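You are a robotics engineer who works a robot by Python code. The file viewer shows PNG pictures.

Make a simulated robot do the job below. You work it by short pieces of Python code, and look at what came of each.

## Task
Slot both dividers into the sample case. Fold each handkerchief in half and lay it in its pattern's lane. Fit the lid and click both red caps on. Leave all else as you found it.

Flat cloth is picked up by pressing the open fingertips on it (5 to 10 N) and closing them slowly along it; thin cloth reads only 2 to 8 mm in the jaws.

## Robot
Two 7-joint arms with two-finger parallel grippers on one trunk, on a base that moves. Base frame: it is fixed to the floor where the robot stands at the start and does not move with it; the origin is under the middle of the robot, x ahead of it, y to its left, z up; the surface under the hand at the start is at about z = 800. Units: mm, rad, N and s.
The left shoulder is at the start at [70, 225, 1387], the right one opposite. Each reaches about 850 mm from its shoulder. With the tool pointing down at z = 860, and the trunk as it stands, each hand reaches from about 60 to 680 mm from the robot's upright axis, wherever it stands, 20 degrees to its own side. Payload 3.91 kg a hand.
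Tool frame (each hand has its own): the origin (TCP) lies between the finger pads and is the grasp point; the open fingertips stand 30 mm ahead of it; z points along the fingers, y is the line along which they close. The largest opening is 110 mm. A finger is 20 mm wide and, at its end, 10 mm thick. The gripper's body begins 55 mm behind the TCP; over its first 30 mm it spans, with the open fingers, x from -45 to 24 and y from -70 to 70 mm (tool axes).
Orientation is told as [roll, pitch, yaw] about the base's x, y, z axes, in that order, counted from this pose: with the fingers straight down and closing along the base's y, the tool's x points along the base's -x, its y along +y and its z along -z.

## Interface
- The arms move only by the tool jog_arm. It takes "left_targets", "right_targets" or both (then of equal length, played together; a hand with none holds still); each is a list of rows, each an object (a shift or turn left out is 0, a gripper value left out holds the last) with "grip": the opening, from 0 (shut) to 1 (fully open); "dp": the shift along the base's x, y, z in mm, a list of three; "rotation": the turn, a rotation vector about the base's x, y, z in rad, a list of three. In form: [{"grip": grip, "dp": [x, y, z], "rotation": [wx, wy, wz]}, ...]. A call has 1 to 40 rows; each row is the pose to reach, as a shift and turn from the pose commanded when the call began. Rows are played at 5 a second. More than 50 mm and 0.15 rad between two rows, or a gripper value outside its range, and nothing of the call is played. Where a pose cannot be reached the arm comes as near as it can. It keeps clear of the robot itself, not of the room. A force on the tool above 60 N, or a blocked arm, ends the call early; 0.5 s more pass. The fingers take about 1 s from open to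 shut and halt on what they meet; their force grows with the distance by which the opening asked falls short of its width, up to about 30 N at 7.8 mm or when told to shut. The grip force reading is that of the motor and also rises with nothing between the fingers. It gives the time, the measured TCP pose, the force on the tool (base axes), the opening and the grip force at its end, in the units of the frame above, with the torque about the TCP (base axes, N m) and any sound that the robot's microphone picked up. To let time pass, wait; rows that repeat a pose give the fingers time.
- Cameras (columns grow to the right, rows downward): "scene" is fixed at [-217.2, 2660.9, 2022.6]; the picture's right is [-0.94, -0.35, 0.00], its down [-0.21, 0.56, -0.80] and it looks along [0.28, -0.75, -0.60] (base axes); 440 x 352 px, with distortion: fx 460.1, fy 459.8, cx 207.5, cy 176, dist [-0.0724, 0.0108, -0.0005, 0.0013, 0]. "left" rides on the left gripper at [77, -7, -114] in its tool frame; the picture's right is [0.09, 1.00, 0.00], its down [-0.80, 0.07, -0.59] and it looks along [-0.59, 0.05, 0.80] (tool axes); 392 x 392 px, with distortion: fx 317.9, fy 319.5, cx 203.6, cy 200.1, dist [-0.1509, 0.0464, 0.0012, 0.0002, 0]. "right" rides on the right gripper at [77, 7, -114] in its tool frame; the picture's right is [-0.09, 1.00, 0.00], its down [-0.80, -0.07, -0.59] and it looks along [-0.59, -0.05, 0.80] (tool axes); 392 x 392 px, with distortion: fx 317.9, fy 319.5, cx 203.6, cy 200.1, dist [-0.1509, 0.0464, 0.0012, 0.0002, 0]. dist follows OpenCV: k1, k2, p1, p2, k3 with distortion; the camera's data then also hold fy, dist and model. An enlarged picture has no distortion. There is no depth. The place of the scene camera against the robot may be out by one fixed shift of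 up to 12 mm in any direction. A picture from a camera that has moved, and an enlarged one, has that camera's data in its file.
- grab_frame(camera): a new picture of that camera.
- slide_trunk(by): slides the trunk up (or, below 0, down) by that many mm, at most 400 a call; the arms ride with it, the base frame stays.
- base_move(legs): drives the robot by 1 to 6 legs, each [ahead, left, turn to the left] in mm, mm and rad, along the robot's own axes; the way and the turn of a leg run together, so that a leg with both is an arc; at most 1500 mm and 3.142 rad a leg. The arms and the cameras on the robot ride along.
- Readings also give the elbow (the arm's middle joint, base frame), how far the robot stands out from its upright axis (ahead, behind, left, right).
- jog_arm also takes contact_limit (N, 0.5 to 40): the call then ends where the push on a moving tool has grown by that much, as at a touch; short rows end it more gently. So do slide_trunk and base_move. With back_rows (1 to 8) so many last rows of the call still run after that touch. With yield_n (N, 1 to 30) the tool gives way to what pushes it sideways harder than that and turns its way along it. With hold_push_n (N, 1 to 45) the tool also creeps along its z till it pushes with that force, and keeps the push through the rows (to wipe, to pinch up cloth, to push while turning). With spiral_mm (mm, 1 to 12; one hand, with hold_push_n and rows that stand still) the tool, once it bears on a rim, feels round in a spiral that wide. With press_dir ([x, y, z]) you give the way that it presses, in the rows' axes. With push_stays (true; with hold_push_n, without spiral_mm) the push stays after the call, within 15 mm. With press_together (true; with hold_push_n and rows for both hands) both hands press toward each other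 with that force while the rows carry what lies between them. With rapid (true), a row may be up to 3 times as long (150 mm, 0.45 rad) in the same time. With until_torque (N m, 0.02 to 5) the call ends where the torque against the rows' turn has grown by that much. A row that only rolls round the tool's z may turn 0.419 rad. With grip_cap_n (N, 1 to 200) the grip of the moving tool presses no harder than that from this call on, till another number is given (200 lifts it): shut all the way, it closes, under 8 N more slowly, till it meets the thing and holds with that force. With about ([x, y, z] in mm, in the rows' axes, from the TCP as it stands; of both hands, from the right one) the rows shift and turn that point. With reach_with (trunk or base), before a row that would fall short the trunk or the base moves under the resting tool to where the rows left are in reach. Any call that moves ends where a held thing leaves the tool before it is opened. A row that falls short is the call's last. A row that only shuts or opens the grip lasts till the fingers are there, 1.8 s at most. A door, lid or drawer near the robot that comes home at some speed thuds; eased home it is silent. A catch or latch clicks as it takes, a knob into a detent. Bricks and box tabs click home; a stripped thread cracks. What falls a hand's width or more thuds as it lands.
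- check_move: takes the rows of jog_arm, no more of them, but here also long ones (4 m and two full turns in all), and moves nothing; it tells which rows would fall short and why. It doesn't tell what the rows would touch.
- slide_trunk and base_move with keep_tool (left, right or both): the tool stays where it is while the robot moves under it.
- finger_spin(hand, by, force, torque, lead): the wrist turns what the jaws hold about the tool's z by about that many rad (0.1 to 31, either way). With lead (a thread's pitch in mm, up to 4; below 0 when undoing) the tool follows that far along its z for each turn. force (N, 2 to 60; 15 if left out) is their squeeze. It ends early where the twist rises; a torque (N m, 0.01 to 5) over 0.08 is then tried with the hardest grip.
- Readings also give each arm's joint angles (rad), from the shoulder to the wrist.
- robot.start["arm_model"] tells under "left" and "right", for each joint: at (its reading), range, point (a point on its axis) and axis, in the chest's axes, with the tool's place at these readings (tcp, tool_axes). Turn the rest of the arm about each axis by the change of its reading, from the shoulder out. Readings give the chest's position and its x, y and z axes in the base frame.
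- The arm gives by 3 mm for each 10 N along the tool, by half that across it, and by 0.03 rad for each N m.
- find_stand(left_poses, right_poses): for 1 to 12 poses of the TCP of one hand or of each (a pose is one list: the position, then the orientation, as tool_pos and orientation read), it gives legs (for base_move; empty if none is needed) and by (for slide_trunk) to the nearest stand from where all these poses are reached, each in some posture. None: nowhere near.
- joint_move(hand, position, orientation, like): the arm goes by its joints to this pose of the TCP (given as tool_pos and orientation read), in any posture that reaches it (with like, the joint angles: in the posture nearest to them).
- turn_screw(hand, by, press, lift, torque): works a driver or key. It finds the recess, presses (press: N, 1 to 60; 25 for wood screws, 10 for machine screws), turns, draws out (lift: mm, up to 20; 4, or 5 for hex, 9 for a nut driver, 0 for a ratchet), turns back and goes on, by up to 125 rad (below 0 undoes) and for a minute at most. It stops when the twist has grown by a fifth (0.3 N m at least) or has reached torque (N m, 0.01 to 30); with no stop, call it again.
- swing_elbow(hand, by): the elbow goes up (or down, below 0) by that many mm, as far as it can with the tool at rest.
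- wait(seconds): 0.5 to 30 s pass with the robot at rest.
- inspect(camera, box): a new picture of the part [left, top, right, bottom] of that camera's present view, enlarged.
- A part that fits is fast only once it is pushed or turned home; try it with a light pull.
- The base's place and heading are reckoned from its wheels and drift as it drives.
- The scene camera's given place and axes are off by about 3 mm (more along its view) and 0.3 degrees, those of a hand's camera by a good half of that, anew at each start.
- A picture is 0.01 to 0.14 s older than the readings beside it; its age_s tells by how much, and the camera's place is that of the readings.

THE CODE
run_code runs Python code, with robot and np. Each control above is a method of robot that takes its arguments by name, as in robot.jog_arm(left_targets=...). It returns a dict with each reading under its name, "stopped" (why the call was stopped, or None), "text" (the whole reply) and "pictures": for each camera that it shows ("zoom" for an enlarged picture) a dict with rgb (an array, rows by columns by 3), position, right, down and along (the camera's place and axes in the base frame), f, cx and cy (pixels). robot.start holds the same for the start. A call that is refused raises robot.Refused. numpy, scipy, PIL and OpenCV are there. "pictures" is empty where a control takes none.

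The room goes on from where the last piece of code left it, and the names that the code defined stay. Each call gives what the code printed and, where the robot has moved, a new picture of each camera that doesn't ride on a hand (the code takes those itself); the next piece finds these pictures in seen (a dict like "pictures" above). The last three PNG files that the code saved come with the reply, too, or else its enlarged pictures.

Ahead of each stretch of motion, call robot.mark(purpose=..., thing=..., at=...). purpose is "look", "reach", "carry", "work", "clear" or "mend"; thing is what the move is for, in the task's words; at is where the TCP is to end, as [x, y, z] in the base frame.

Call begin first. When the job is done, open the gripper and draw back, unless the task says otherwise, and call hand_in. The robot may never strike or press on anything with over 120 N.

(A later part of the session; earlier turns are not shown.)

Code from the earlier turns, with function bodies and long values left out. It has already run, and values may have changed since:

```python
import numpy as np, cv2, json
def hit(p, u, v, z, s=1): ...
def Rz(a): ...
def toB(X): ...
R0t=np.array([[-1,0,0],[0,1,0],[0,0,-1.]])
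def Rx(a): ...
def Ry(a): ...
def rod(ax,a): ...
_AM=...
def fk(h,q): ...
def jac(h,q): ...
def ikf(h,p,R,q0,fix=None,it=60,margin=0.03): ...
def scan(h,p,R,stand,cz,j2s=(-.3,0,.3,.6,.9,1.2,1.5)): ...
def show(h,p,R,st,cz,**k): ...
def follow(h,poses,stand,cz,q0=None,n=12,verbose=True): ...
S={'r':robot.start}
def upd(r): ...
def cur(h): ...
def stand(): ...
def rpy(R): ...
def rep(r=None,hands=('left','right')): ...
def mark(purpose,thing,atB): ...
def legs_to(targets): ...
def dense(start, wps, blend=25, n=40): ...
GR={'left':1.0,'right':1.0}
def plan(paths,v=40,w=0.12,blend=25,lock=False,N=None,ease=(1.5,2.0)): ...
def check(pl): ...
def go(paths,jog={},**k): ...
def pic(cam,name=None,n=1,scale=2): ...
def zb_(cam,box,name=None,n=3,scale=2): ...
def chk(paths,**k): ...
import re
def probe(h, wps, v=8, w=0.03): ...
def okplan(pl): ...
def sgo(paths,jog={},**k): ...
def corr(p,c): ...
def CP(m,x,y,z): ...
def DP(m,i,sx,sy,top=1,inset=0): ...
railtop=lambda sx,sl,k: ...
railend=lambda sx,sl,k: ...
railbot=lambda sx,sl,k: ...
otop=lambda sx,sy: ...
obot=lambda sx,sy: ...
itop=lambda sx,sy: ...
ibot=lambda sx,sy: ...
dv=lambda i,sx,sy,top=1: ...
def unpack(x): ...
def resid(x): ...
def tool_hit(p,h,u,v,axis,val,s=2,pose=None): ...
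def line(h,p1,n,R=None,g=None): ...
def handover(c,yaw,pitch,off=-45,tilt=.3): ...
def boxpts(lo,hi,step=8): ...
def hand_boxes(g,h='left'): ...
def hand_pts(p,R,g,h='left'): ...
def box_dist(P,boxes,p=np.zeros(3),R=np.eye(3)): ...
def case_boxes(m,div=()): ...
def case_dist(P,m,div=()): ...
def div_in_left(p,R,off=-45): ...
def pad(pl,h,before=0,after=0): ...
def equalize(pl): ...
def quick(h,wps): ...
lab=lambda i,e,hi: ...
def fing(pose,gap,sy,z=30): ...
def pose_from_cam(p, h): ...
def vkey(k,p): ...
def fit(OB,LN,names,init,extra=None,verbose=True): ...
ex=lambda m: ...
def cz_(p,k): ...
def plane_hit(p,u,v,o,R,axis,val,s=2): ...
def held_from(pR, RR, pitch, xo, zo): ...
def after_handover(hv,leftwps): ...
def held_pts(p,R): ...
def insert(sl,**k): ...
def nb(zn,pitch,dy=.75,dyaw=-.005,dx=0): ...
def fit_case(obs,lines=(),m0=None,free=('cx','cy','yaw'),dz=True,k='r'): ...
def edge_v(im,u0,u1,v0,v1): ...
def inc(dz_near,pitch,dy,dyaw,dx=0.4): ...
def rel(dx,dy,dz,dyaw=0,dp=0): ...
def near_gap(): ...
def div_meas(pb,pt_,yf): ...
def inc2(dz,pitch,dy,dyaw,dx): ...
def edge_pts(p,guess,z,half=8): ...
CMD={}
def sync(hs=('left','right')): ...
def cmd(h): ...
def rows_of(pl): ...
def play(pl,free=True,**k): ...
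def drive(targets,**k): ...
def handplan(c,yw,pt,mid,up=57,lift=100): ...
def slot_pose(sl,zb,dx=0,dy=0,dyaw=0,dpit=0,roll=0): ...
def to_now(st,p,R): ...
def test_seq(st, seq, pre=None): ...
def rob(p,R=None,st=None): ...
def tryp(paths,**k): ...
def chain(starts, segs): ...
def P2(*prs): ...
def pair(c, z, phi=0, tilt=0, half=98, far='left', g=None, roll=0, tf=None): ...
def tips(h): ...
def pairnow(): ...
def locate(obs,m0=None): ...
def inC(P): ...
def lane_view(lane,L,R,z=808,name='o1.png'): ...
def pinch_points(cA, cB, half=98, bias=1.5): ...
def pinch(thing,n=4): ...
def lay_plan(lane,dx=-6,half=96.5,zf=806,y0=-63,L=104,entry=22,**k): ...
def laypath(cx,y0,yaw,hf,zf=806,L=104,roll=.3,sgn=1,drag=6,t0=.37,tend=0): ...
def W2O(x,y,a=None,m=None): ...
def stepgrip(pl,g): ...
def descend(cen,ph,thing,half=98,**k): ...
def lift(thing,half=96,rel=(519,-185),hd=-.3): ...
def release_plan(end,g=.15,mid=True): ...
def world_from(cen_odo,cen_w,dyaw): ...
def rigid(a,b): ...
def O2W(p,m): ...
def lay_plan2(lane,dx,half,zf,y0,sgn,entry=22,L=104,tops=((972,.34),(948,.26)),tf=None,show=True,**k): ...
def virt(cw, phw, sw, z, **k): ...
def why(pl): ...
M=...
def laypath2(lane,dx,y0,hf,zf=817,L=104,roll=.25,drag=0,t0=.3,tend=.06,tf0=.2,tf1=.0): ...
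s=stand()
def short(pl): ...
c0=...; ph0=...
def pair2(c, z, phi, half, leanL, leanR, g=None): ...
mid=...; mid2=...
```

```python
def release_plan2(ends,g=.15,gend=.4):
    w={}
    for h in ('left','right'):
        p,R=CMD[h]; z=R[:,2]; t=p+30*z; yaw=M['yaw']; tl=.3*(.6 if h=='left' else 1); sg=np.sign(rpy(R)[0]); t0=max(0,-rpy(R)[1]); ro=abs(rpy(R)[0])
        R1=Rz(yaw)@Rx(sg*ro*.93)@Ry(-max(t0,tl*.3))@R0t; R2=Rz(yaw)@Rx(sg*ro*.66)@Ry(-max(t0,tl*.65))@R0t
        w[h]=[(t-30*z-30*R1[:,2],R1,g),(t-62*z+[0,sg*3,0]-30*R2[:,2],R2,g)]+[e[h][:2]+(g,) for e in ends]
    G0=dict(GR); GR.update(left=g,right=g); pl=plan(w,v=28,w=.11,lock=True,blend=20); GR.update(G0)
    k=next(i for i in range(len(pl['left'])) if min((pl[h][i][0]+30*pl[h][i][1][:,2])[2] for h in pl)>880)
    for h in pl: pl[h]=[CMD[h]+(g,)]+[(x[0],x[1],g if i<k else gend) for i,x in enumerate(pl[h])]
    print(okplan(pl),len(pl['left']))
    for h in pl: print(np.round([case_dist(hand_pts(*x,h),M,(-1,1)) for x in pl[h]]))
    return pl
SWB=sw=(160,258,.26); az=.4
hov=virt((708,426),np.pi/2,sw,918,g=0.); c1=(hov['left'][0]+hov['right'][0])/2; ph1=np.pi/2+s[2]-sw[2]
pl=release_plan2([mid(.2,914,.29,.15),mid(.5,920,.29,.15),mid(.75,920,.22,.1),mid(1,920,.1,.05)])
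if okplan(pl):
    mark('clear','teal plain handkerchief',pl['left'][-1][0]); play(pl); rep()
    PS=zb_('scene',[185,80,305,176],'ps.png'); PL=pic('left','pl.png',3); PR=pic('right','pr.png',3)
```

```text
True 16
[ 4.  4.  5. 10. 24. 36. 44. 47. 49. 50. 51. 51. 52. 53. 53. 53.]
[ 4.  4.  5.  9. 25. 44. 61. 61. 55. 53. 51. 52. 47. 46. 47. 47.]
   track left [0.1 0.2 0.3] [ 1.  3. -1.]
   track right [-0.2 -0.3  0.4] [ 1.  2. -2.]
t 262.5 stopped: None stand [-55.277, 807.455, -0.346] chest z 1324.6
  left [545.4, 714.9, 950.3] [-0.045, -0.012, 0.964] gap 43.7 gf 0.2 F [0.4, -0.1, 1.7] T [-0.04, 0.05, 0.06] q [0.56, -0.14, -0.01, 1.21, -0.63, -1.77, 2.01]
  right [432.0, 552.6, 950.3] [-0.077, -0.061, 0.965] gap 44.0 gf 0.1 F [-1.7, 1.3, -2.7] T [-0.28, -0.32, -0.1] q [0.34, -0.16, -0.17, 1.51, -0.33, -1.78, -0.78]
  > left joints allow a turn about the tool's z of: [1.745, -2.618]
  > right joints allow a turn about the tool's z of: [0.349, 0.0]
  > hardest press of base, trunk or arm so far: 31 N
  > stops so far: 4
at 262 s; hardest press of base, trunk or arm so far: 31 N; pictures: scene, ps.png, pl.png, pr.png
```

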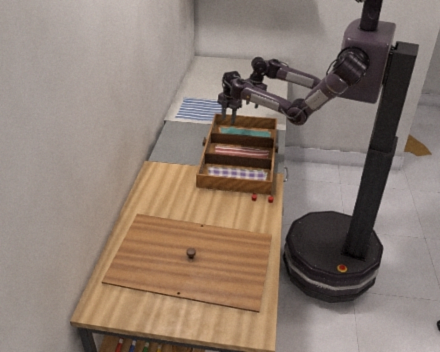

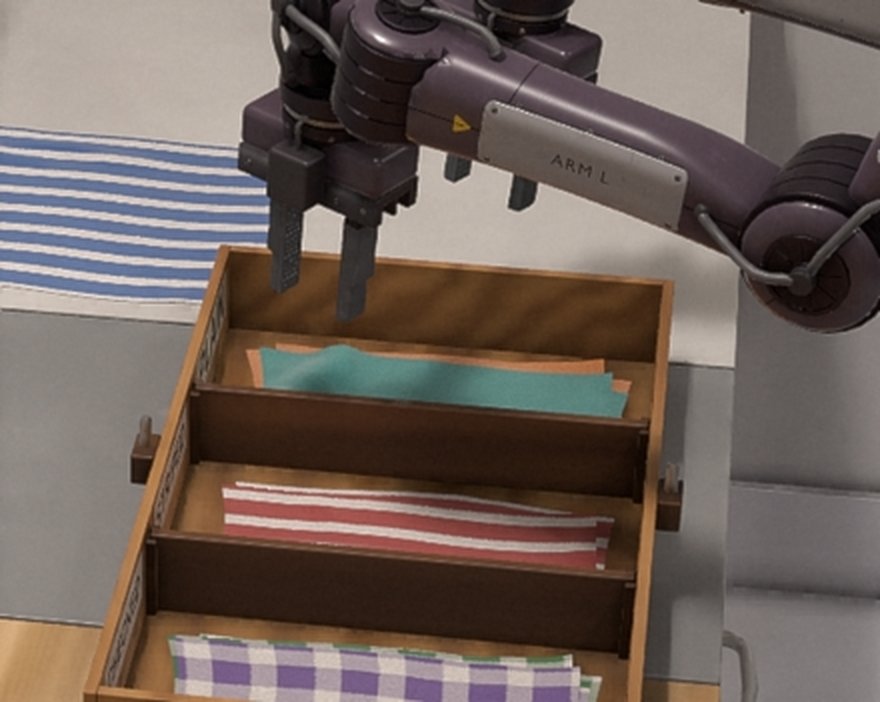

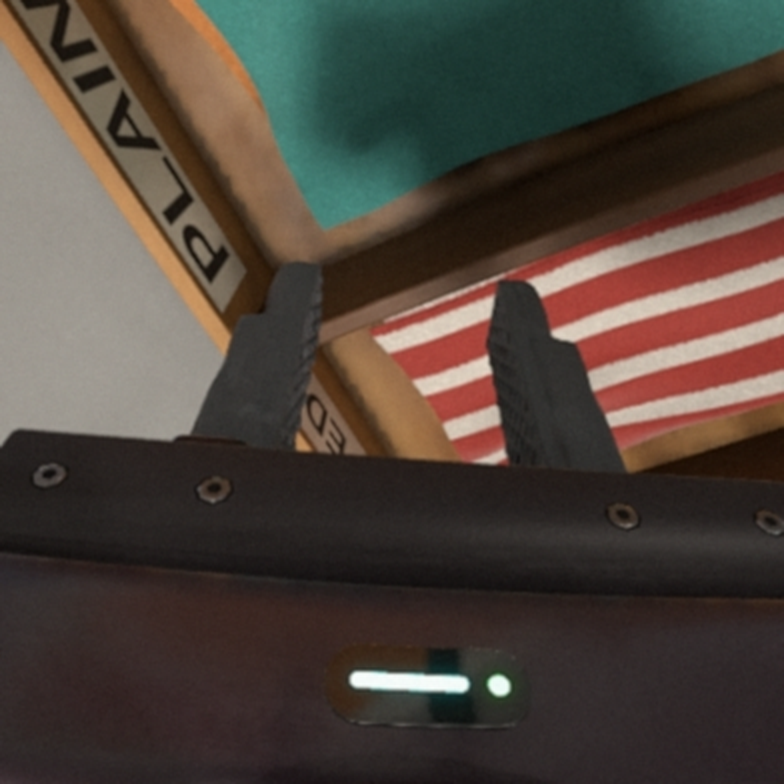

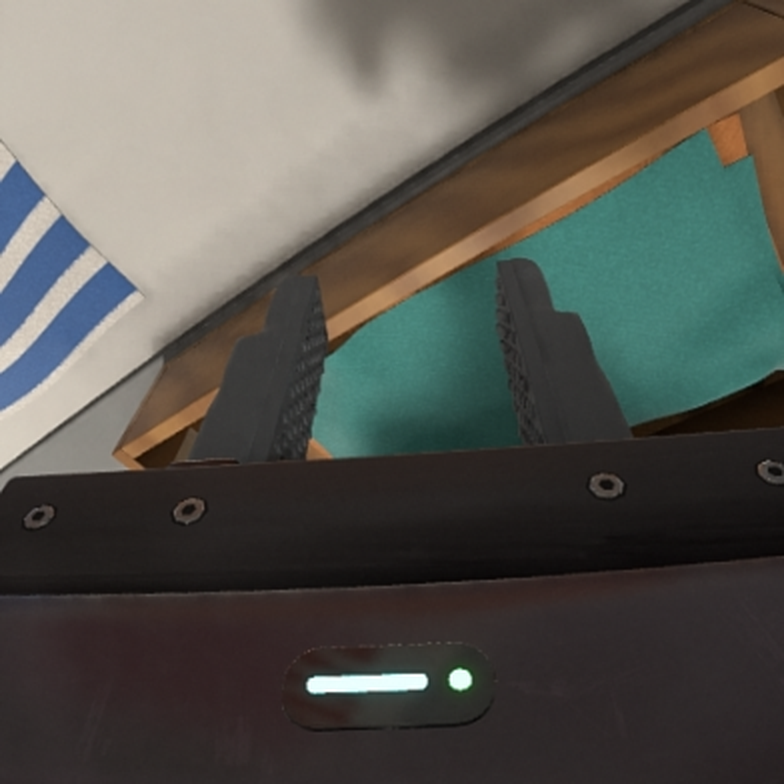

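```python
Z=zb_('scene',[205,118,285,182],'z1.png',4)
T=[W2O(-92,430,0.0),W2O(*SWB)]; print(O2W(stand(),M),legs_to(T))
tg=W2O(708,524); mark('reach','blue striped handkerchief',[tg[0],tg[1],950]); r=drive(T); rep(); print(T[-1])
PL=pic('left','pl.png',3); PR=pic('right','pr.png',3)
```

```text
[-77.23 798.83] [[35.4380219055046, -368.5687010287271, 0.2717525347345751], [228.21879800534387, -203.78997324174253, 0.26]]
t 268.2 stopped: None stand [141.157, 238.587, 0.196] chest z 1324.6
  left [705.7, 466.8, 950.3] [-0.045, -0.012, 1.494] gap 43.7 gf 0.0 F [-0.4, 0.5, 2.1] T [-0.11, -0.22, -0.05] q [0.56, -0.14, -0.02, 1.21, -0.63, -1.77, 2.01]
  right [690.0, 269.4, 950.3] [-0.079, -0.063, 1.496] gap 44.0 gf 0.1 F [-3.6, -0.4, -3.4] T [0.12, -0.67, -0.05] q [0.35, -0.09, -0.33, 1.52, 0.17, -1.78, -1.12]
  > hardest press of base, trunk or arm so far: 31 N
  > stops so far: 4
(np.float64(141.4042146432114), np.float64(250.59126746164122), np.float64(0.1861525347345751))
at 268 s; hardest press of base, trunk or arm so far: 31 N; pictures: scene, z1.png, pl.png, pr.png
```

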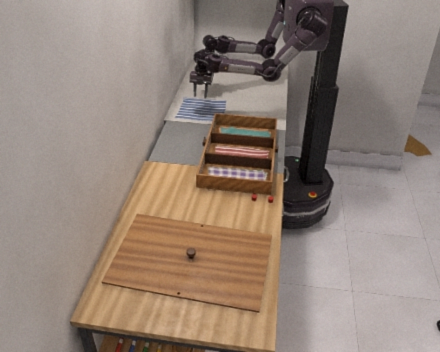

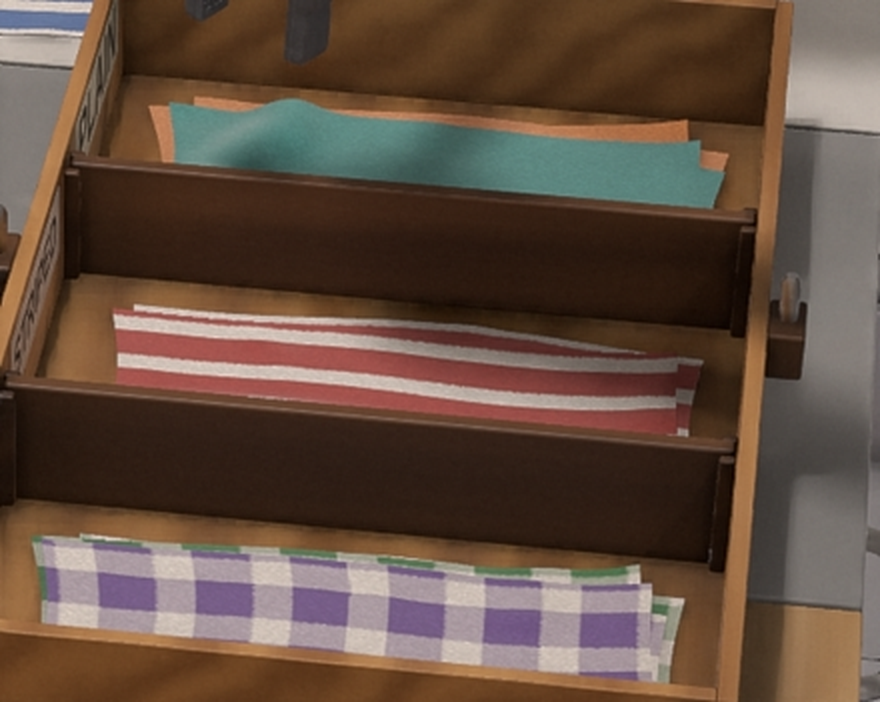

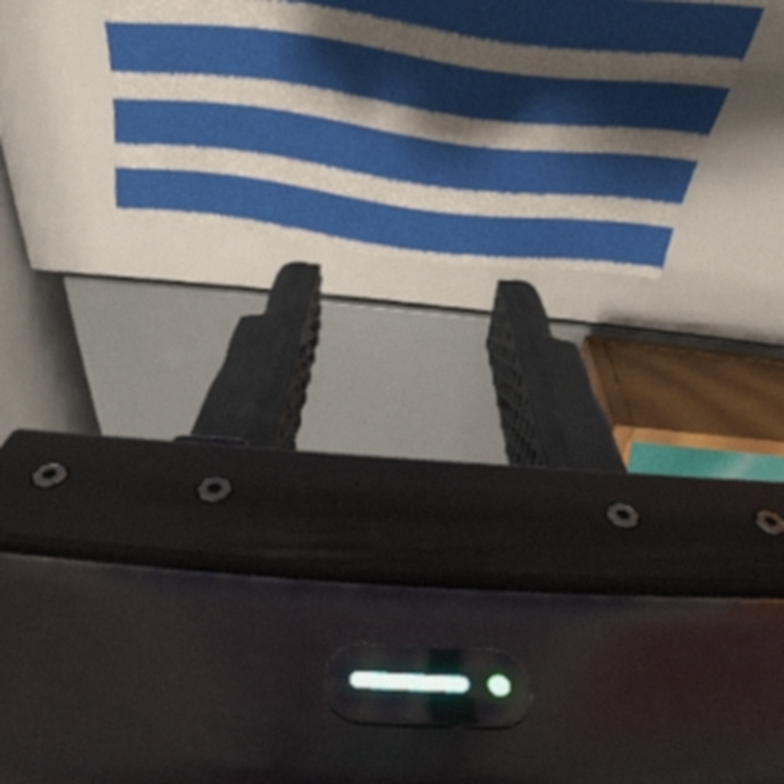

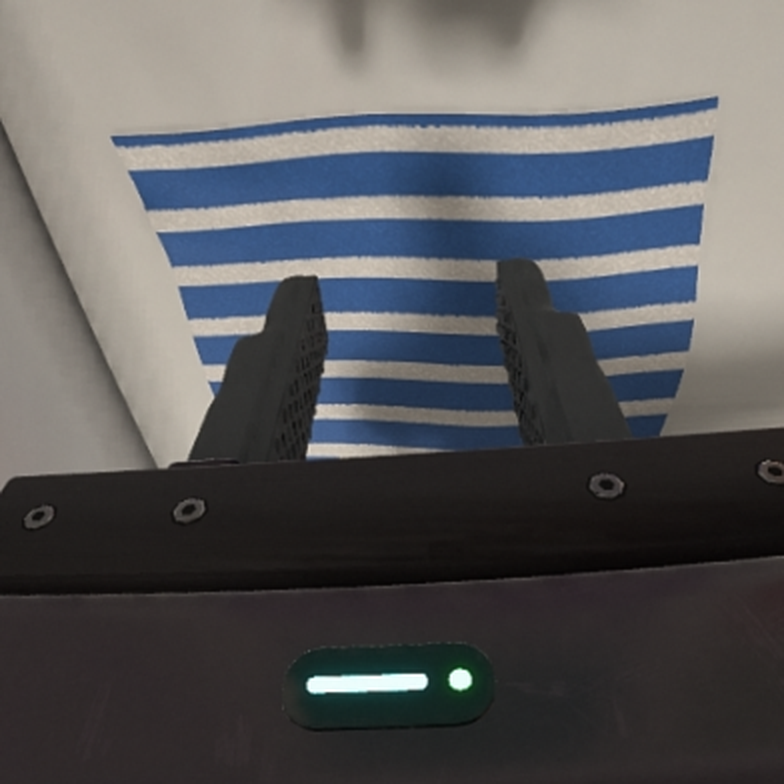

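```python
pl_,pr_=cz_(PL,'l'),cz_(PR,'r')
cA=[hit(pl_,117,213,801,2),hit(pl_,660,274,801,2)]; cB=[hit(pr_,111,137,801,2),hit(pr_,718,96,801,2)]
cen,ph=pinch_points(cA,cB); print(cen,ph)
Mb=world_from(cen,(708.5,431),ph-np.pi/2); print('robot world',O2W(stand(),Mb),O2W(stand(),M),stand()[2]-ph+np.pi/2)
d_=np.array([np.cos(ph),np.sin(ph)]); n_=np.array([-d_[1],d_[0]])
cenB=cen-2*d_+1.0*n_
s=stand()
w=P2(pair2(cenB,850,ph,98,(.02,s[2]),(.04,s[2]+.4),.4),pair(cenB,818,ph,0,98,g=.4),pair(cenB,800.3,ph,0,98,g=.4))
pl=plan(w,v=18,lock=True,blend=12,ease=(1.5,3.5))
if okplan(pl):
    mark('reach','blue striped handkerchief',pl['left'][-1][0]); play(pl,free=False); rep()
PL=pic('left','pl.png',3); PR=pic('right','pr.png',3)
```

```text
corners [[846.0, 487.0], [598.0, 509.0], [827.0, 244.0], [577.0, 263.0]] len 246 widths 249 251 angles 1.490 1.487
[712.16 375.85] 1.48925263233794
robot world [150.58 247.68] [160.64 246.01] 0.27794369445695644
   track left [0.5 0.6 1. ] [0. 0. 0.]
   track right [0.1 0.8 1.2] [-2.  0.  0.]
t 270.6 stopped: None stand [141.059, 238.607, 0.196] chest z 1324.7
  left [719.4, 472.2, 831.3] [0.0, 0.0, 1.489] gap 43.7 gf 0.1 F [-0.4, 0.7, 4.9] T [-0.24, -0.0, 0.13] q [0.68, -0.05, -0.2, 0.72, -0.46, -1.38, 1.94]
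  right [703.1, 277.0, 831.5] [-0.0, 0.002, 1.489] gap 43.9 gf 0.0 F [-0.1, 0.2, 1.3] T [-0.16, -0.08, 0.09] q [0.44, -0.14, -0.29, 1.05, 0.13, -1.51, -1.1]
  > left joints allow a turn about the tool's z of: [5.585, -2.094]
  > right joints allow a turn about the tool's z of: [0.175, -4.538]
  > hardest press of base, trunk or arm so far: 31 N
  > stops so far: 4
at 271 s; hardest press of base, trunk or arm so far: 31 N; pictures: scene, pl.png, pr.png
```

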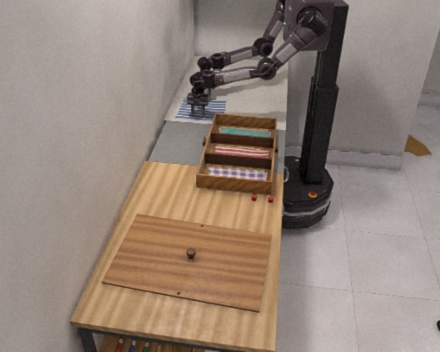

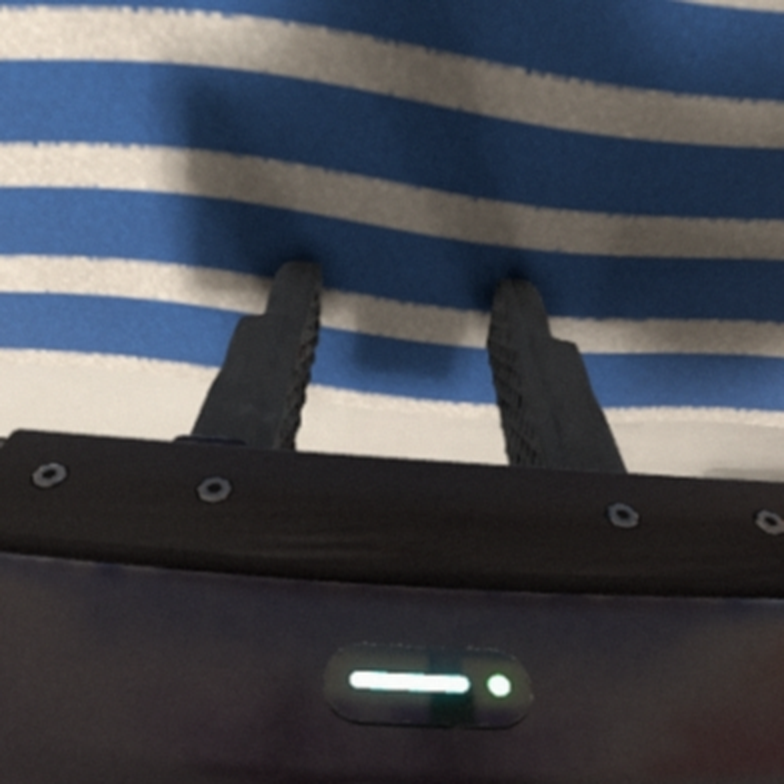

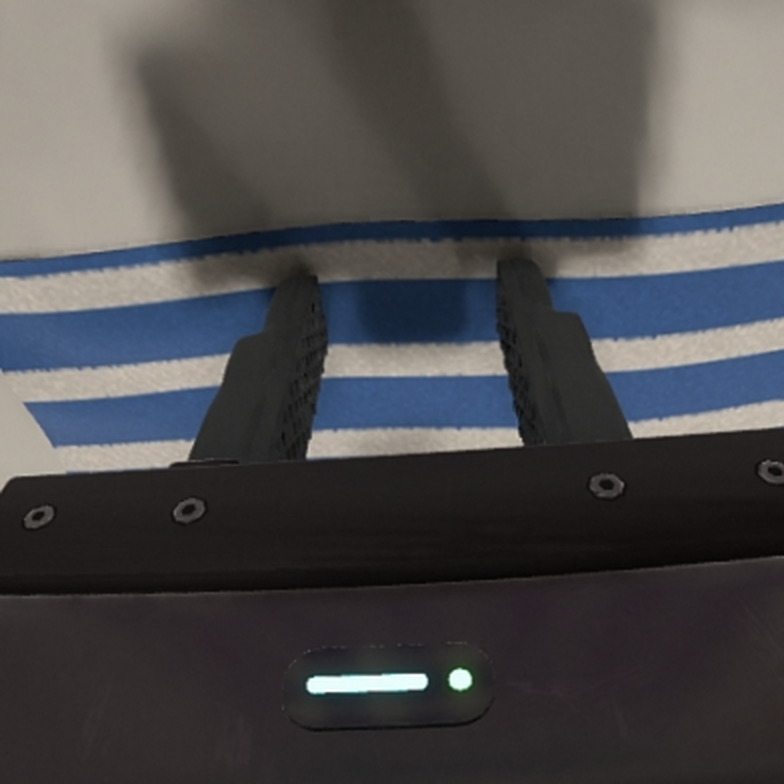

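```python
pinch('blue striped handkerchief')
PL=pic('left','pl.png',3); PR=pic('right','pr.png',3)
c1,ph1,hf=pairnow(); s=stand(); print(c1,ph1,hf)
for h in CMD: CMD[h]=(cur(h)[0]-[0,0,2.0],cur(h)[1])
e=s[:2]+(Rz(s[2]+.3)@[519,-185,0])[:2]; phE=s[2]+.27; az=.45
def mid2(f,z,t,tf,half=97.3): return pair2(c1[:2]*(1-f)+e*f,z,ph1+(phE-ph1)*f,half,(tf,s[2]+.27*f),(t,s[2]+az*(1-f)+.27*f),0.)
for zz in [((925,.2),(935,.33),(950,.38)),((925,.22),(945,.36),(965,.42)),((922,.2),(928,.3),(945,.36))]:
    w2=[mid2(0,862,.05,.03),mid2(.06,*zz[0],.1),mid2(.4,*zz[1],.15),mid2(.72,*zz[2],.2),mid2(1,986,.39,.22)]
    print(zz,short(plan(P2(*w2),v=24,w=.1,lock=True,ease=(2.5,2.5))))
```

```text
t 276.6 stopped: None stand [141.157, 238.587, 0.196] chest z 1324.6
  left [719.4, 472.3, 831.2] [-0.005, 0.0, 1.491] gap 2.2 gf 3.3 F [0.1, 0.6, 7.1] T [-0.25, 0.02, 0.14] q [0.68, -0.05, -0.2, 0.72, -0.45, -1.37, 1.93]
  right [703.1, 277.6, 831.4] [-0.003, 0.004, 1.491] gap 2.0 gf 26.4 F [-1.6, 0.6, 7.7] T [-0.22, -0.23, -0.02] q [0.44, -0.14, -0.29, 1.05, 0.13, -1.5, -1.1]
  > left joints allow a turn about the tool's z of: [5.585, -2.094]
  > right joints allow a turn about the tool's z of: [0.349, -4.538]
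  > hardest press of base, trunk or arm so far: 31 N
  > stops so far: 4
[711.37 374.86 801.3 ] 1.4874384285634887 97.76918412742987
((925, 0.2), (935, 0.33), (950, 0.38)) (18, True, [])
((925, 0.22), (945, 0.36), (965, 0.42)) (18, True, [])
((922, 0.2), (928, 0.3), (945, 0.36)) (18, True, [])
at 277 s; hardest press of base, trunk or arm so far: 31 N; pictures: scene, pl.png, pr.png
```

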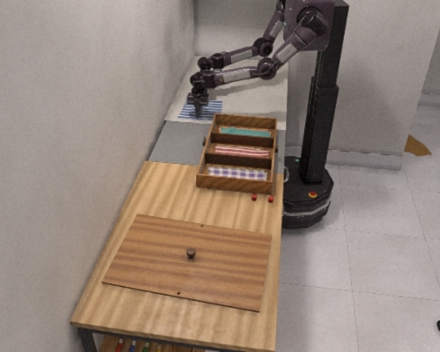

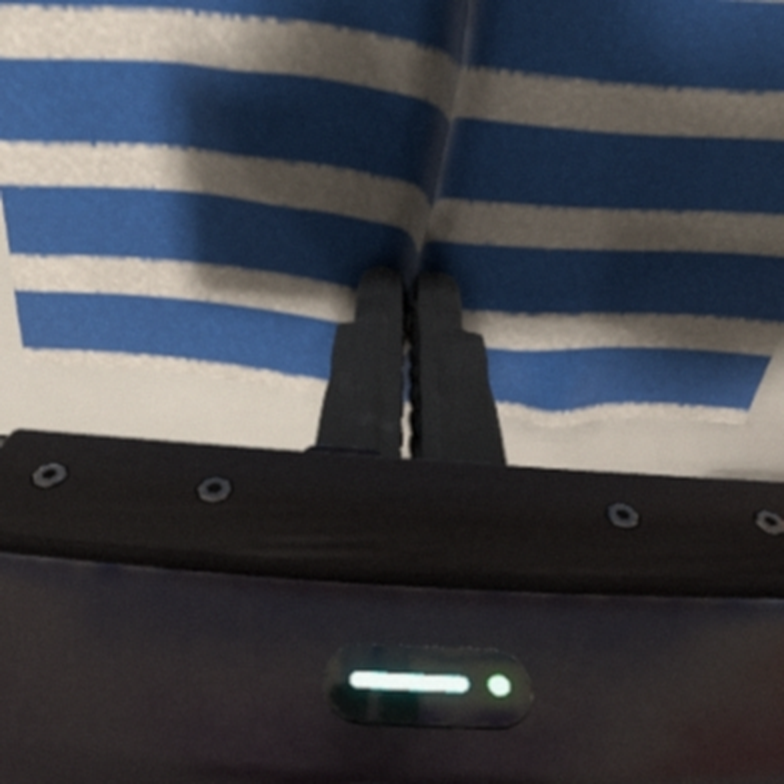

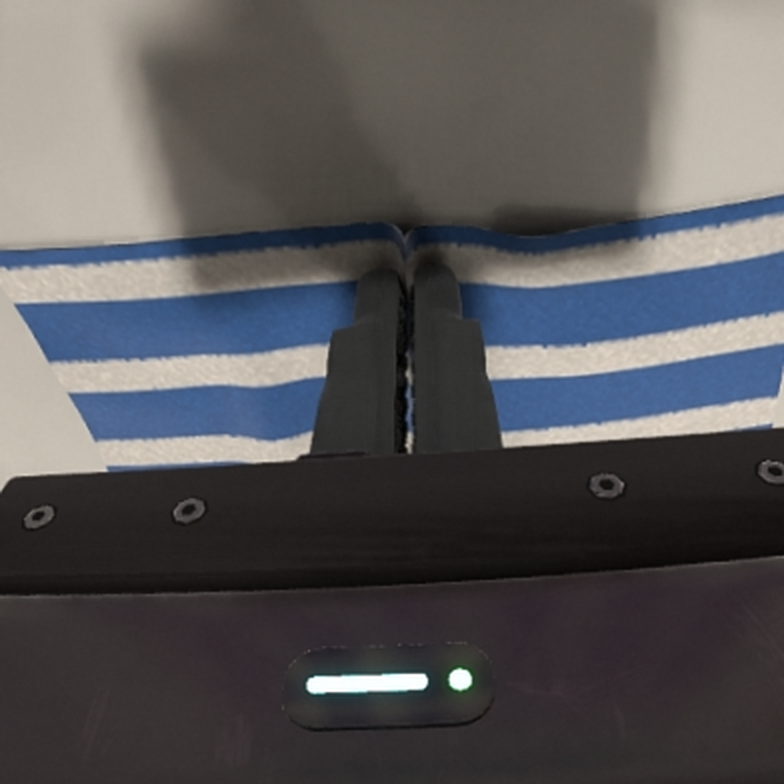

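```python
r=upd(robot.wait(seconds=.5)); rep()
```

```text
t 277.1 stopped: None stand [141.157, 238.587, 0.196] chest z 1324.6
  left [719.4, 472.3, 831.2] [-0.005, 0.0, 1.491] gap 2.2 gf 3.2 F [0.2, 0.6, 7.2] T [-0.26, 0.03, 0.15] q [0.68, -0.05, -0.2, 0.72, -0.45, -1.37, 1.93]
  right [703.2, 277.7, 831.4] [-0.003, 0.004, 1.491] gap 2.0 gf 26.4 F [-1.9, 0.2, 7.7] T [-0.19, -0.26, -0.01] q [0.44, -0.14, -0.29, 1.05, 0.13, -1.5, -1.1]
  > hardest press of base, trunk or arm so far: 31 N
  > stops so far: 4
at 277 s; hardest press of base, trunk or arm so far: 31 N; pictures: scene
```

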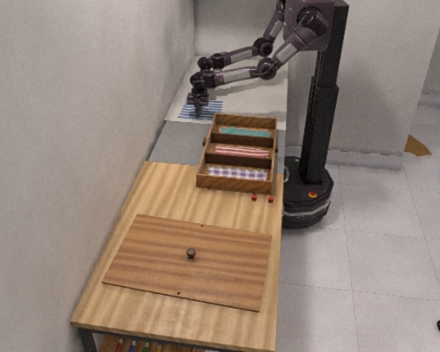

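```python
mark('work','blue striped handkerchief',cur('left')[0])
r=upd(robot.jog_arm(left_targets=[{'grip':0.}],right_targets=[{'grip':0.}])); rep()
```

```text
t 277.4 stopped: None stand [141.157, 238.587, 0.196] chest z 1324.6
  left [719.4, 472.3, 831.2] [-0.005, 0.0, 1.491] gap 2.2 gf 3.0 F [0.1, 0.6, 7.1] T [-0.25, 0.03, 0.14] q [0.68, -0.05, -0.2, 0.72, -0.45, -1.37, 1.93]
  right [703.2, 277.7, 831.4] [-0.003, 0.004, 1.491] gap 2.0 gf 26.4 F [-1.8, 0.5, 7.4] T [-0.22, -0.27, -0.01] q [0.44, -0.14, -0.29, 1.05, 0.13, -1.5, -1.1]
  > left joints allow a turn about the tool's z of: [5.585, -2.094]
  > right joints allow a turn about the tool's z of: [0.349, -4.538]
  > hardest press of base, trunk or arm so far: 31 N
  > stops so far: 4
at 277 s; hardest press of base, trunk or arm so far: 31 N; pictures: scene
```

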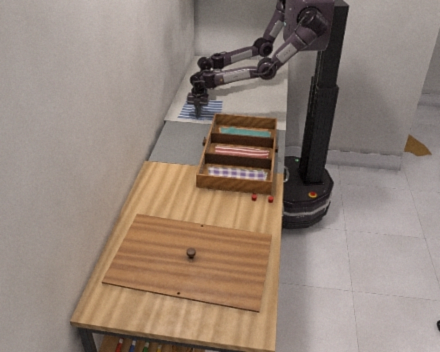

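```python
pl=plan(P2(mid2(0,850,.04,.02,97.3)),v=16,lock=True,ease=(2.5,1.5))
if okplan(pl):
    mark('work','blue striped handkerchief',pl['left'][-1][0]); play(pl); rep()
    PS=zb_('scene',[160,70,260,150],'ps.png'); PL=pic('left','pl.png',3); PR=pic('right','pr.png',3)
```

```text
track left [ 0.1 -0.  -0.9] [-5.  6. -5.]
   track right [ 0.6 -1.  -1.9] [ 4.  7. -0.]
t 279.2 stopped: None stand [141.157, 238.587, 0.196] chest z 1324.6
  left [719.0, 471.7, 879.1] [-0.014, 0.0, 1.482] gap 1.9 gf 30.3 F [-0.5, 0.1, 1.0] T [-0.09, -0.14, 0.02] q [0.63, -0.07, -0.12, 0.93, -0.52, -1.54, 1.95]
  right [702.9, 276.2, 878.1] [-0.023, -0.03, 1.487] gap 2.0 gf 26.5 F [-1.4, 1.4, -2.4] T [-0.21, -0.29, -0.09] q [0.4, -0.13, -0.29, 1.24, 0.12, -1.62, -1.1]
  > left joints allow a turn about the tool's z of: [6.283, -2.269]
  > right joints allow a turn about the tool's z of: [1.047, -3.665]
  > hardest press of base, trunk or arm so far: 31 N
  > stops so far: 4
at 279 s; hardest press of base, trunk or arm so far: 31 N; pictures: scene, ps.png, pl.png, pr.png
```

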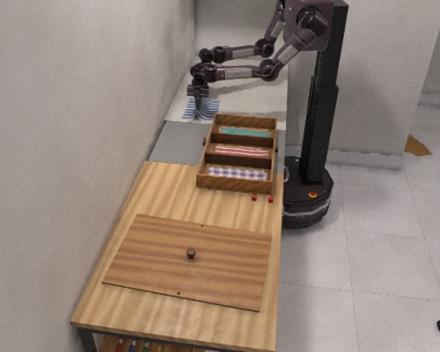

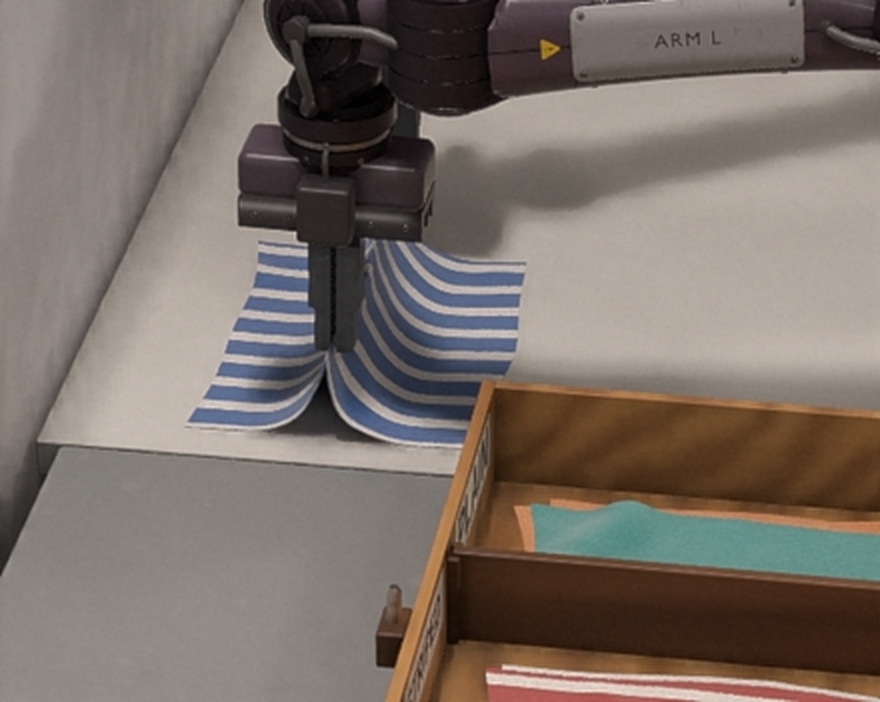

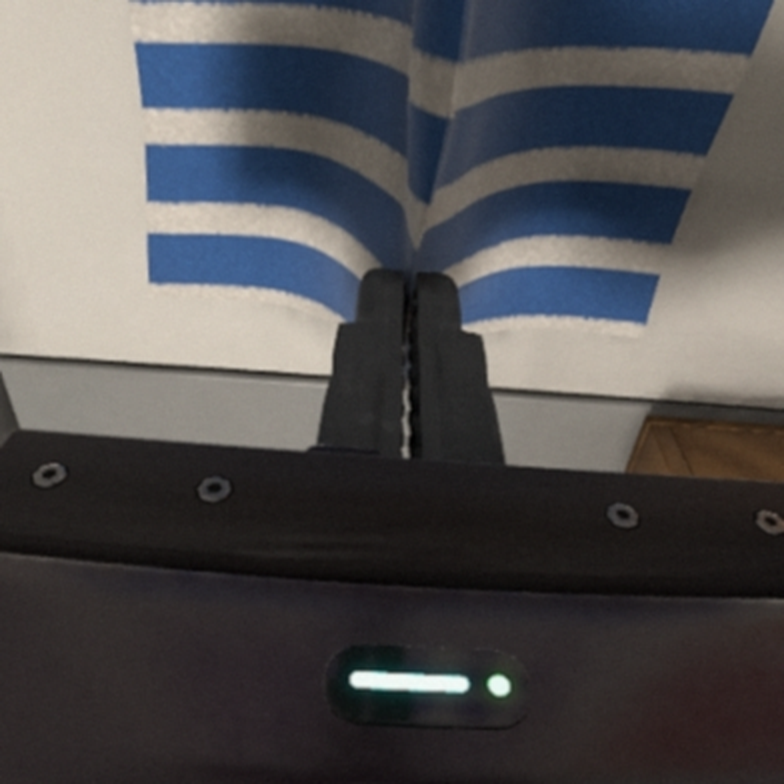

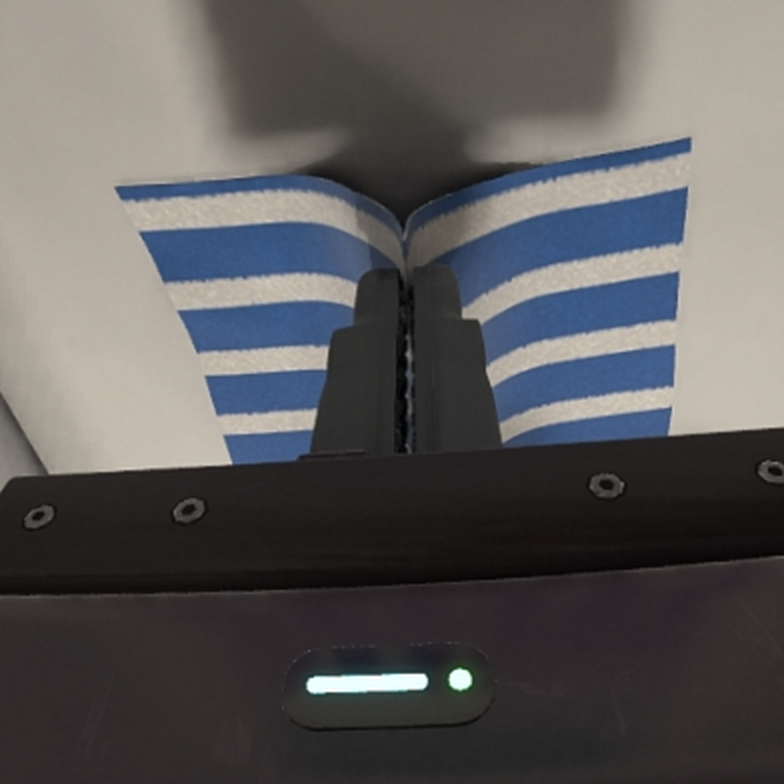

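```python
w2=[mid2(.0,885,.1,.05),mid2(.06,927,.2,.1),mid2(.4,942,.34,.14),mid2(.72,958,.39,.18),mid2(1,994,.41,.2)]
pl=plan(P2(*w2),v=24,w=.1,lock=True,ease=(2,2.5))
if okplan(pl):
    mark('work','blue striped handkerchief',pl['left'][-1][0]); play(pl); rep()
    PS=zb_('scene',[160,40,280,136],'ps.png'); PL=pic('left','pl.png',3); PR=pic('right','pr.png',3)
```

```text
track left [-0.2 -1.4 -0.3] [5. 1. 3.]
   track right [ 0.6 -1.7 -1.2] [3. 5. 4.]
t 285.4 stopped: None stand [141.157, 238.587, 0.196] chest z 1324.4
  left [767.0, 362.8, 1023.1] [0.005, -0.201, 0.468] gap 1.9 gf 29.8 F [-1.0, -0.5, 1.1] T [-0.13, 0.08, 0.06] q [0.86, -0.24, -0.23, 0.93, -0.87, -1.7, 1.46]
  right [588.6, 272.3, 1020.3] [0.005, -0.407, 0.468] gap 2.0 gf 25.9 F [0.4, -0.3, -4.4] T [0.29, -0.55, 0.03] q [1.28, 0.57, -1.44, 2.02, -1.46, -0.61, 2.66]
  > left joints allow a turn about the tool's z of: [5.411, -2.967]
  > right joints allow a turn about the tool's z of: [0.349, -6.109]
  > hardest press of base, trunk or arm so far: 31 N
  > stops so far: 4
at 286 s; hardest press of base, trunk or arm so far: 31 N; pictures: scene, ps.png, pl.png, pr.png
```

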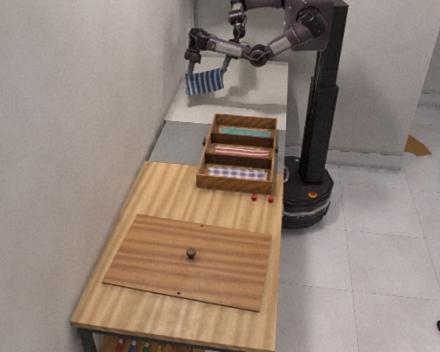

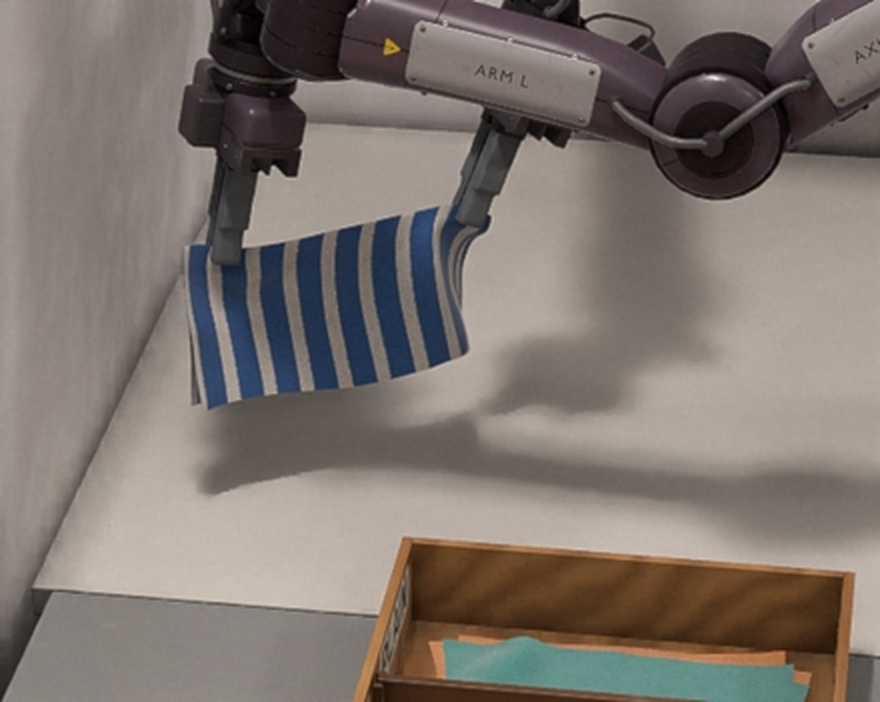

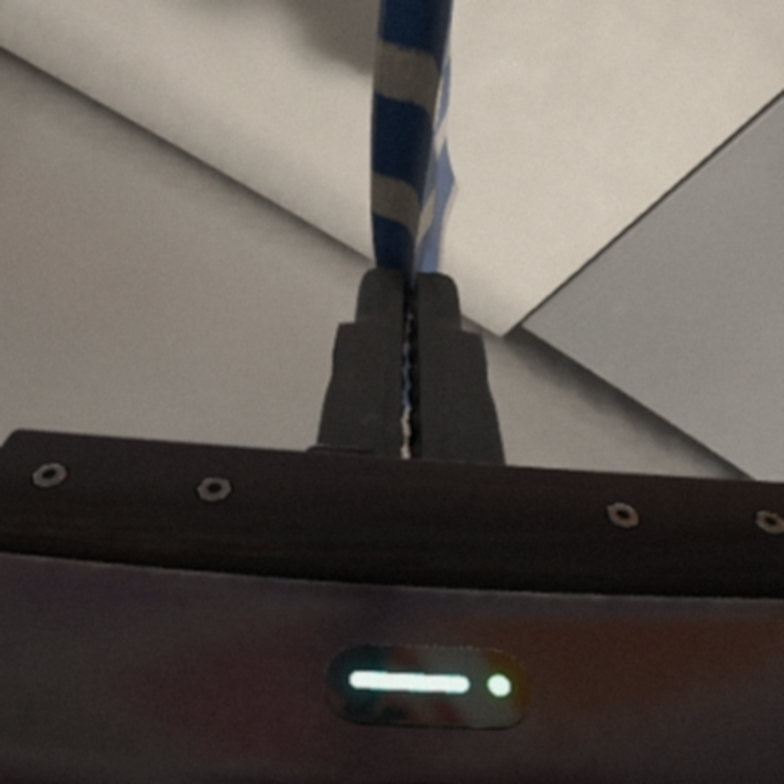

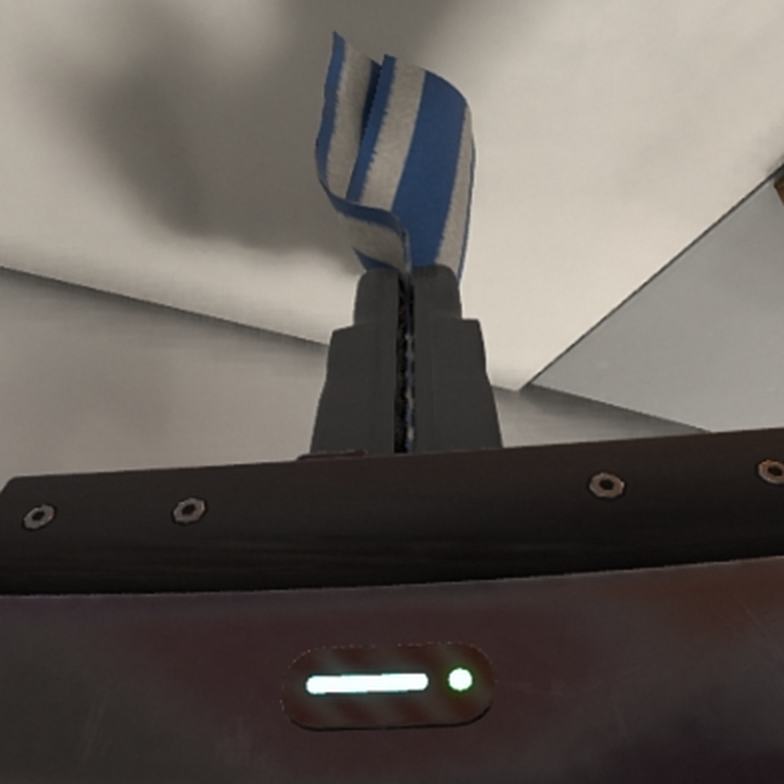

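```python
print([l for l in S['r']['text'].split('\n') if l.startswith(('stands','left_elbow','right_elbow'))])
s=stand()
for h in ('left','right'):
    el=toB(S['r'][h+'_elbow']); print(h,'elbow world',O2W(el,Mb).round(),el[2],'robot frame',(Rz(-s[2])@(el-[s[0],s[1],0])).round())
    q=np.array(S['r'][h+'_joint angles']); print(fk(h,q)[2].round().tolist()); print(_AM[h]['rng'].round(2).tolist())
PS=pic('scene','ps.png',2)
```

```text
['left_elbow: [312.0, 521.0, 1151.0]', 'right_elbow: [529.0, 47.0, 1251.0]', 'stands out: [670.0, 260.0, 290.0, 440.0]']
left elbow world [402. 478.] 1151.0 robot frame [ 305.  152. 1151.]
[[67.0, 154.0, 0.0], [67.0, 224.0, 1.0], [134.0, 202.0, -56.0], [301.0, 149.0, -173.0], [567.0, 58.0, -121.0], [593.0, -12.0, -110.0], [604.0, -9.0, -164.0]]
[[-1.15, 2.97], [-0.4, 2.57], [-2.57, 2.57], [0.03, 2.51], [-1.47, 1.47], [-2.01, 2.01], [-3.0, 3.0]]
right elbow world [560. -19.] 1251.0 robot frame [ 321. -369. 1251.]
[[67.0, -156.0, 0.0], [67.0, -226.0, 0.0], [139.0, -275.0, -22.0], [320.0, -372.0, -73.0], [380.0, -93.0, -55.0], [365.0, -77.0, -127.0], [386.0, -71.0, -177.0]]
[[-1.15, 2.97], [-0.4, 2.57], [-2.57, 2.57], [0.03, 2.51], [-1.47, 1.47], [-2.01, 2.01], [-3.0, 3.0]]
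at 286 s; hardest press of base, trunk or arm so far: 31 N; pictures: ps.png
```

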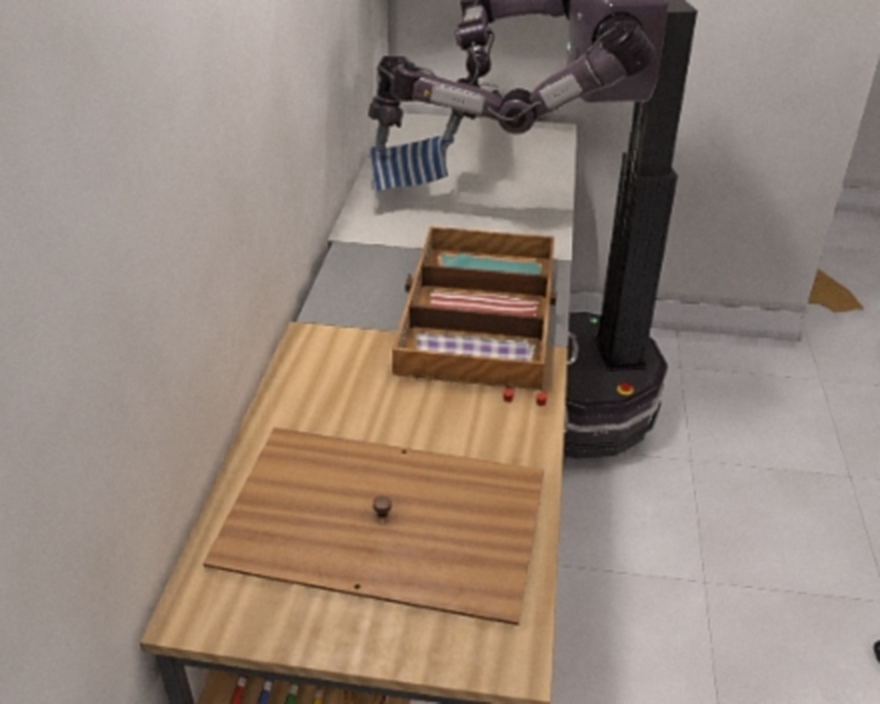

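```python
T=[W2O(-92,430,0.0,m=Mb),W2O(-70,992,-.29,m=Mb)]; print(legs_to(T))
tg=W2O(548,808,m=Mb); mark('carry','blue striped handkerchief',[tg[0],tg[1],1023]); r=drive(T); rep(); print(T[-1])
M=dict(Mb)
PS=zb_('scene',[185,90,305,186],'ps.png'); PL=pic('left','pl.png',3); PR=pic('right','pr.png',3)
```

```text
[[-215.67600577535552, 214.85751332268987, -0.27794369445695655], [-59.64439988062584, 561.2457848676493, -0.29]]
t 291.5 stopped: None stand [-19.579, 1010.531, -0.384] chest z 1324.4
  left [573.2, 771.4, 1023.5] [0.003, -0.202, -0.104] gap 1.9 gf 30.0 F [0.0, -0.3, 0.9] T [-0.12, 0.14, 0.26] q [0.87, -0.24, -0.23, 0.93, -0.87, -1.7, 1.46]
  right [373.7, 792.8, 1020.5] [0.005, -0.407, -0.105] gap 2.0 gf 26.2 F [0.1, 0.9, -4.4] T [-0.27, -0.6, -0.08] q [1.28, 0.57, -1.44, 2.02, -1.46, -0.61, 2.66]
  > hardest press of base, trunk or arm so far: 31 N
  > stops so far: 4
(np.float64(-18.059870325375755), np.float64(998.4014479927254), np.float64(-0.3715436944569565))
at 293 s; hardest press of base, trunk or arm so far: 31 N; pictures: scene, ps.png, pl.png, pr.png
```

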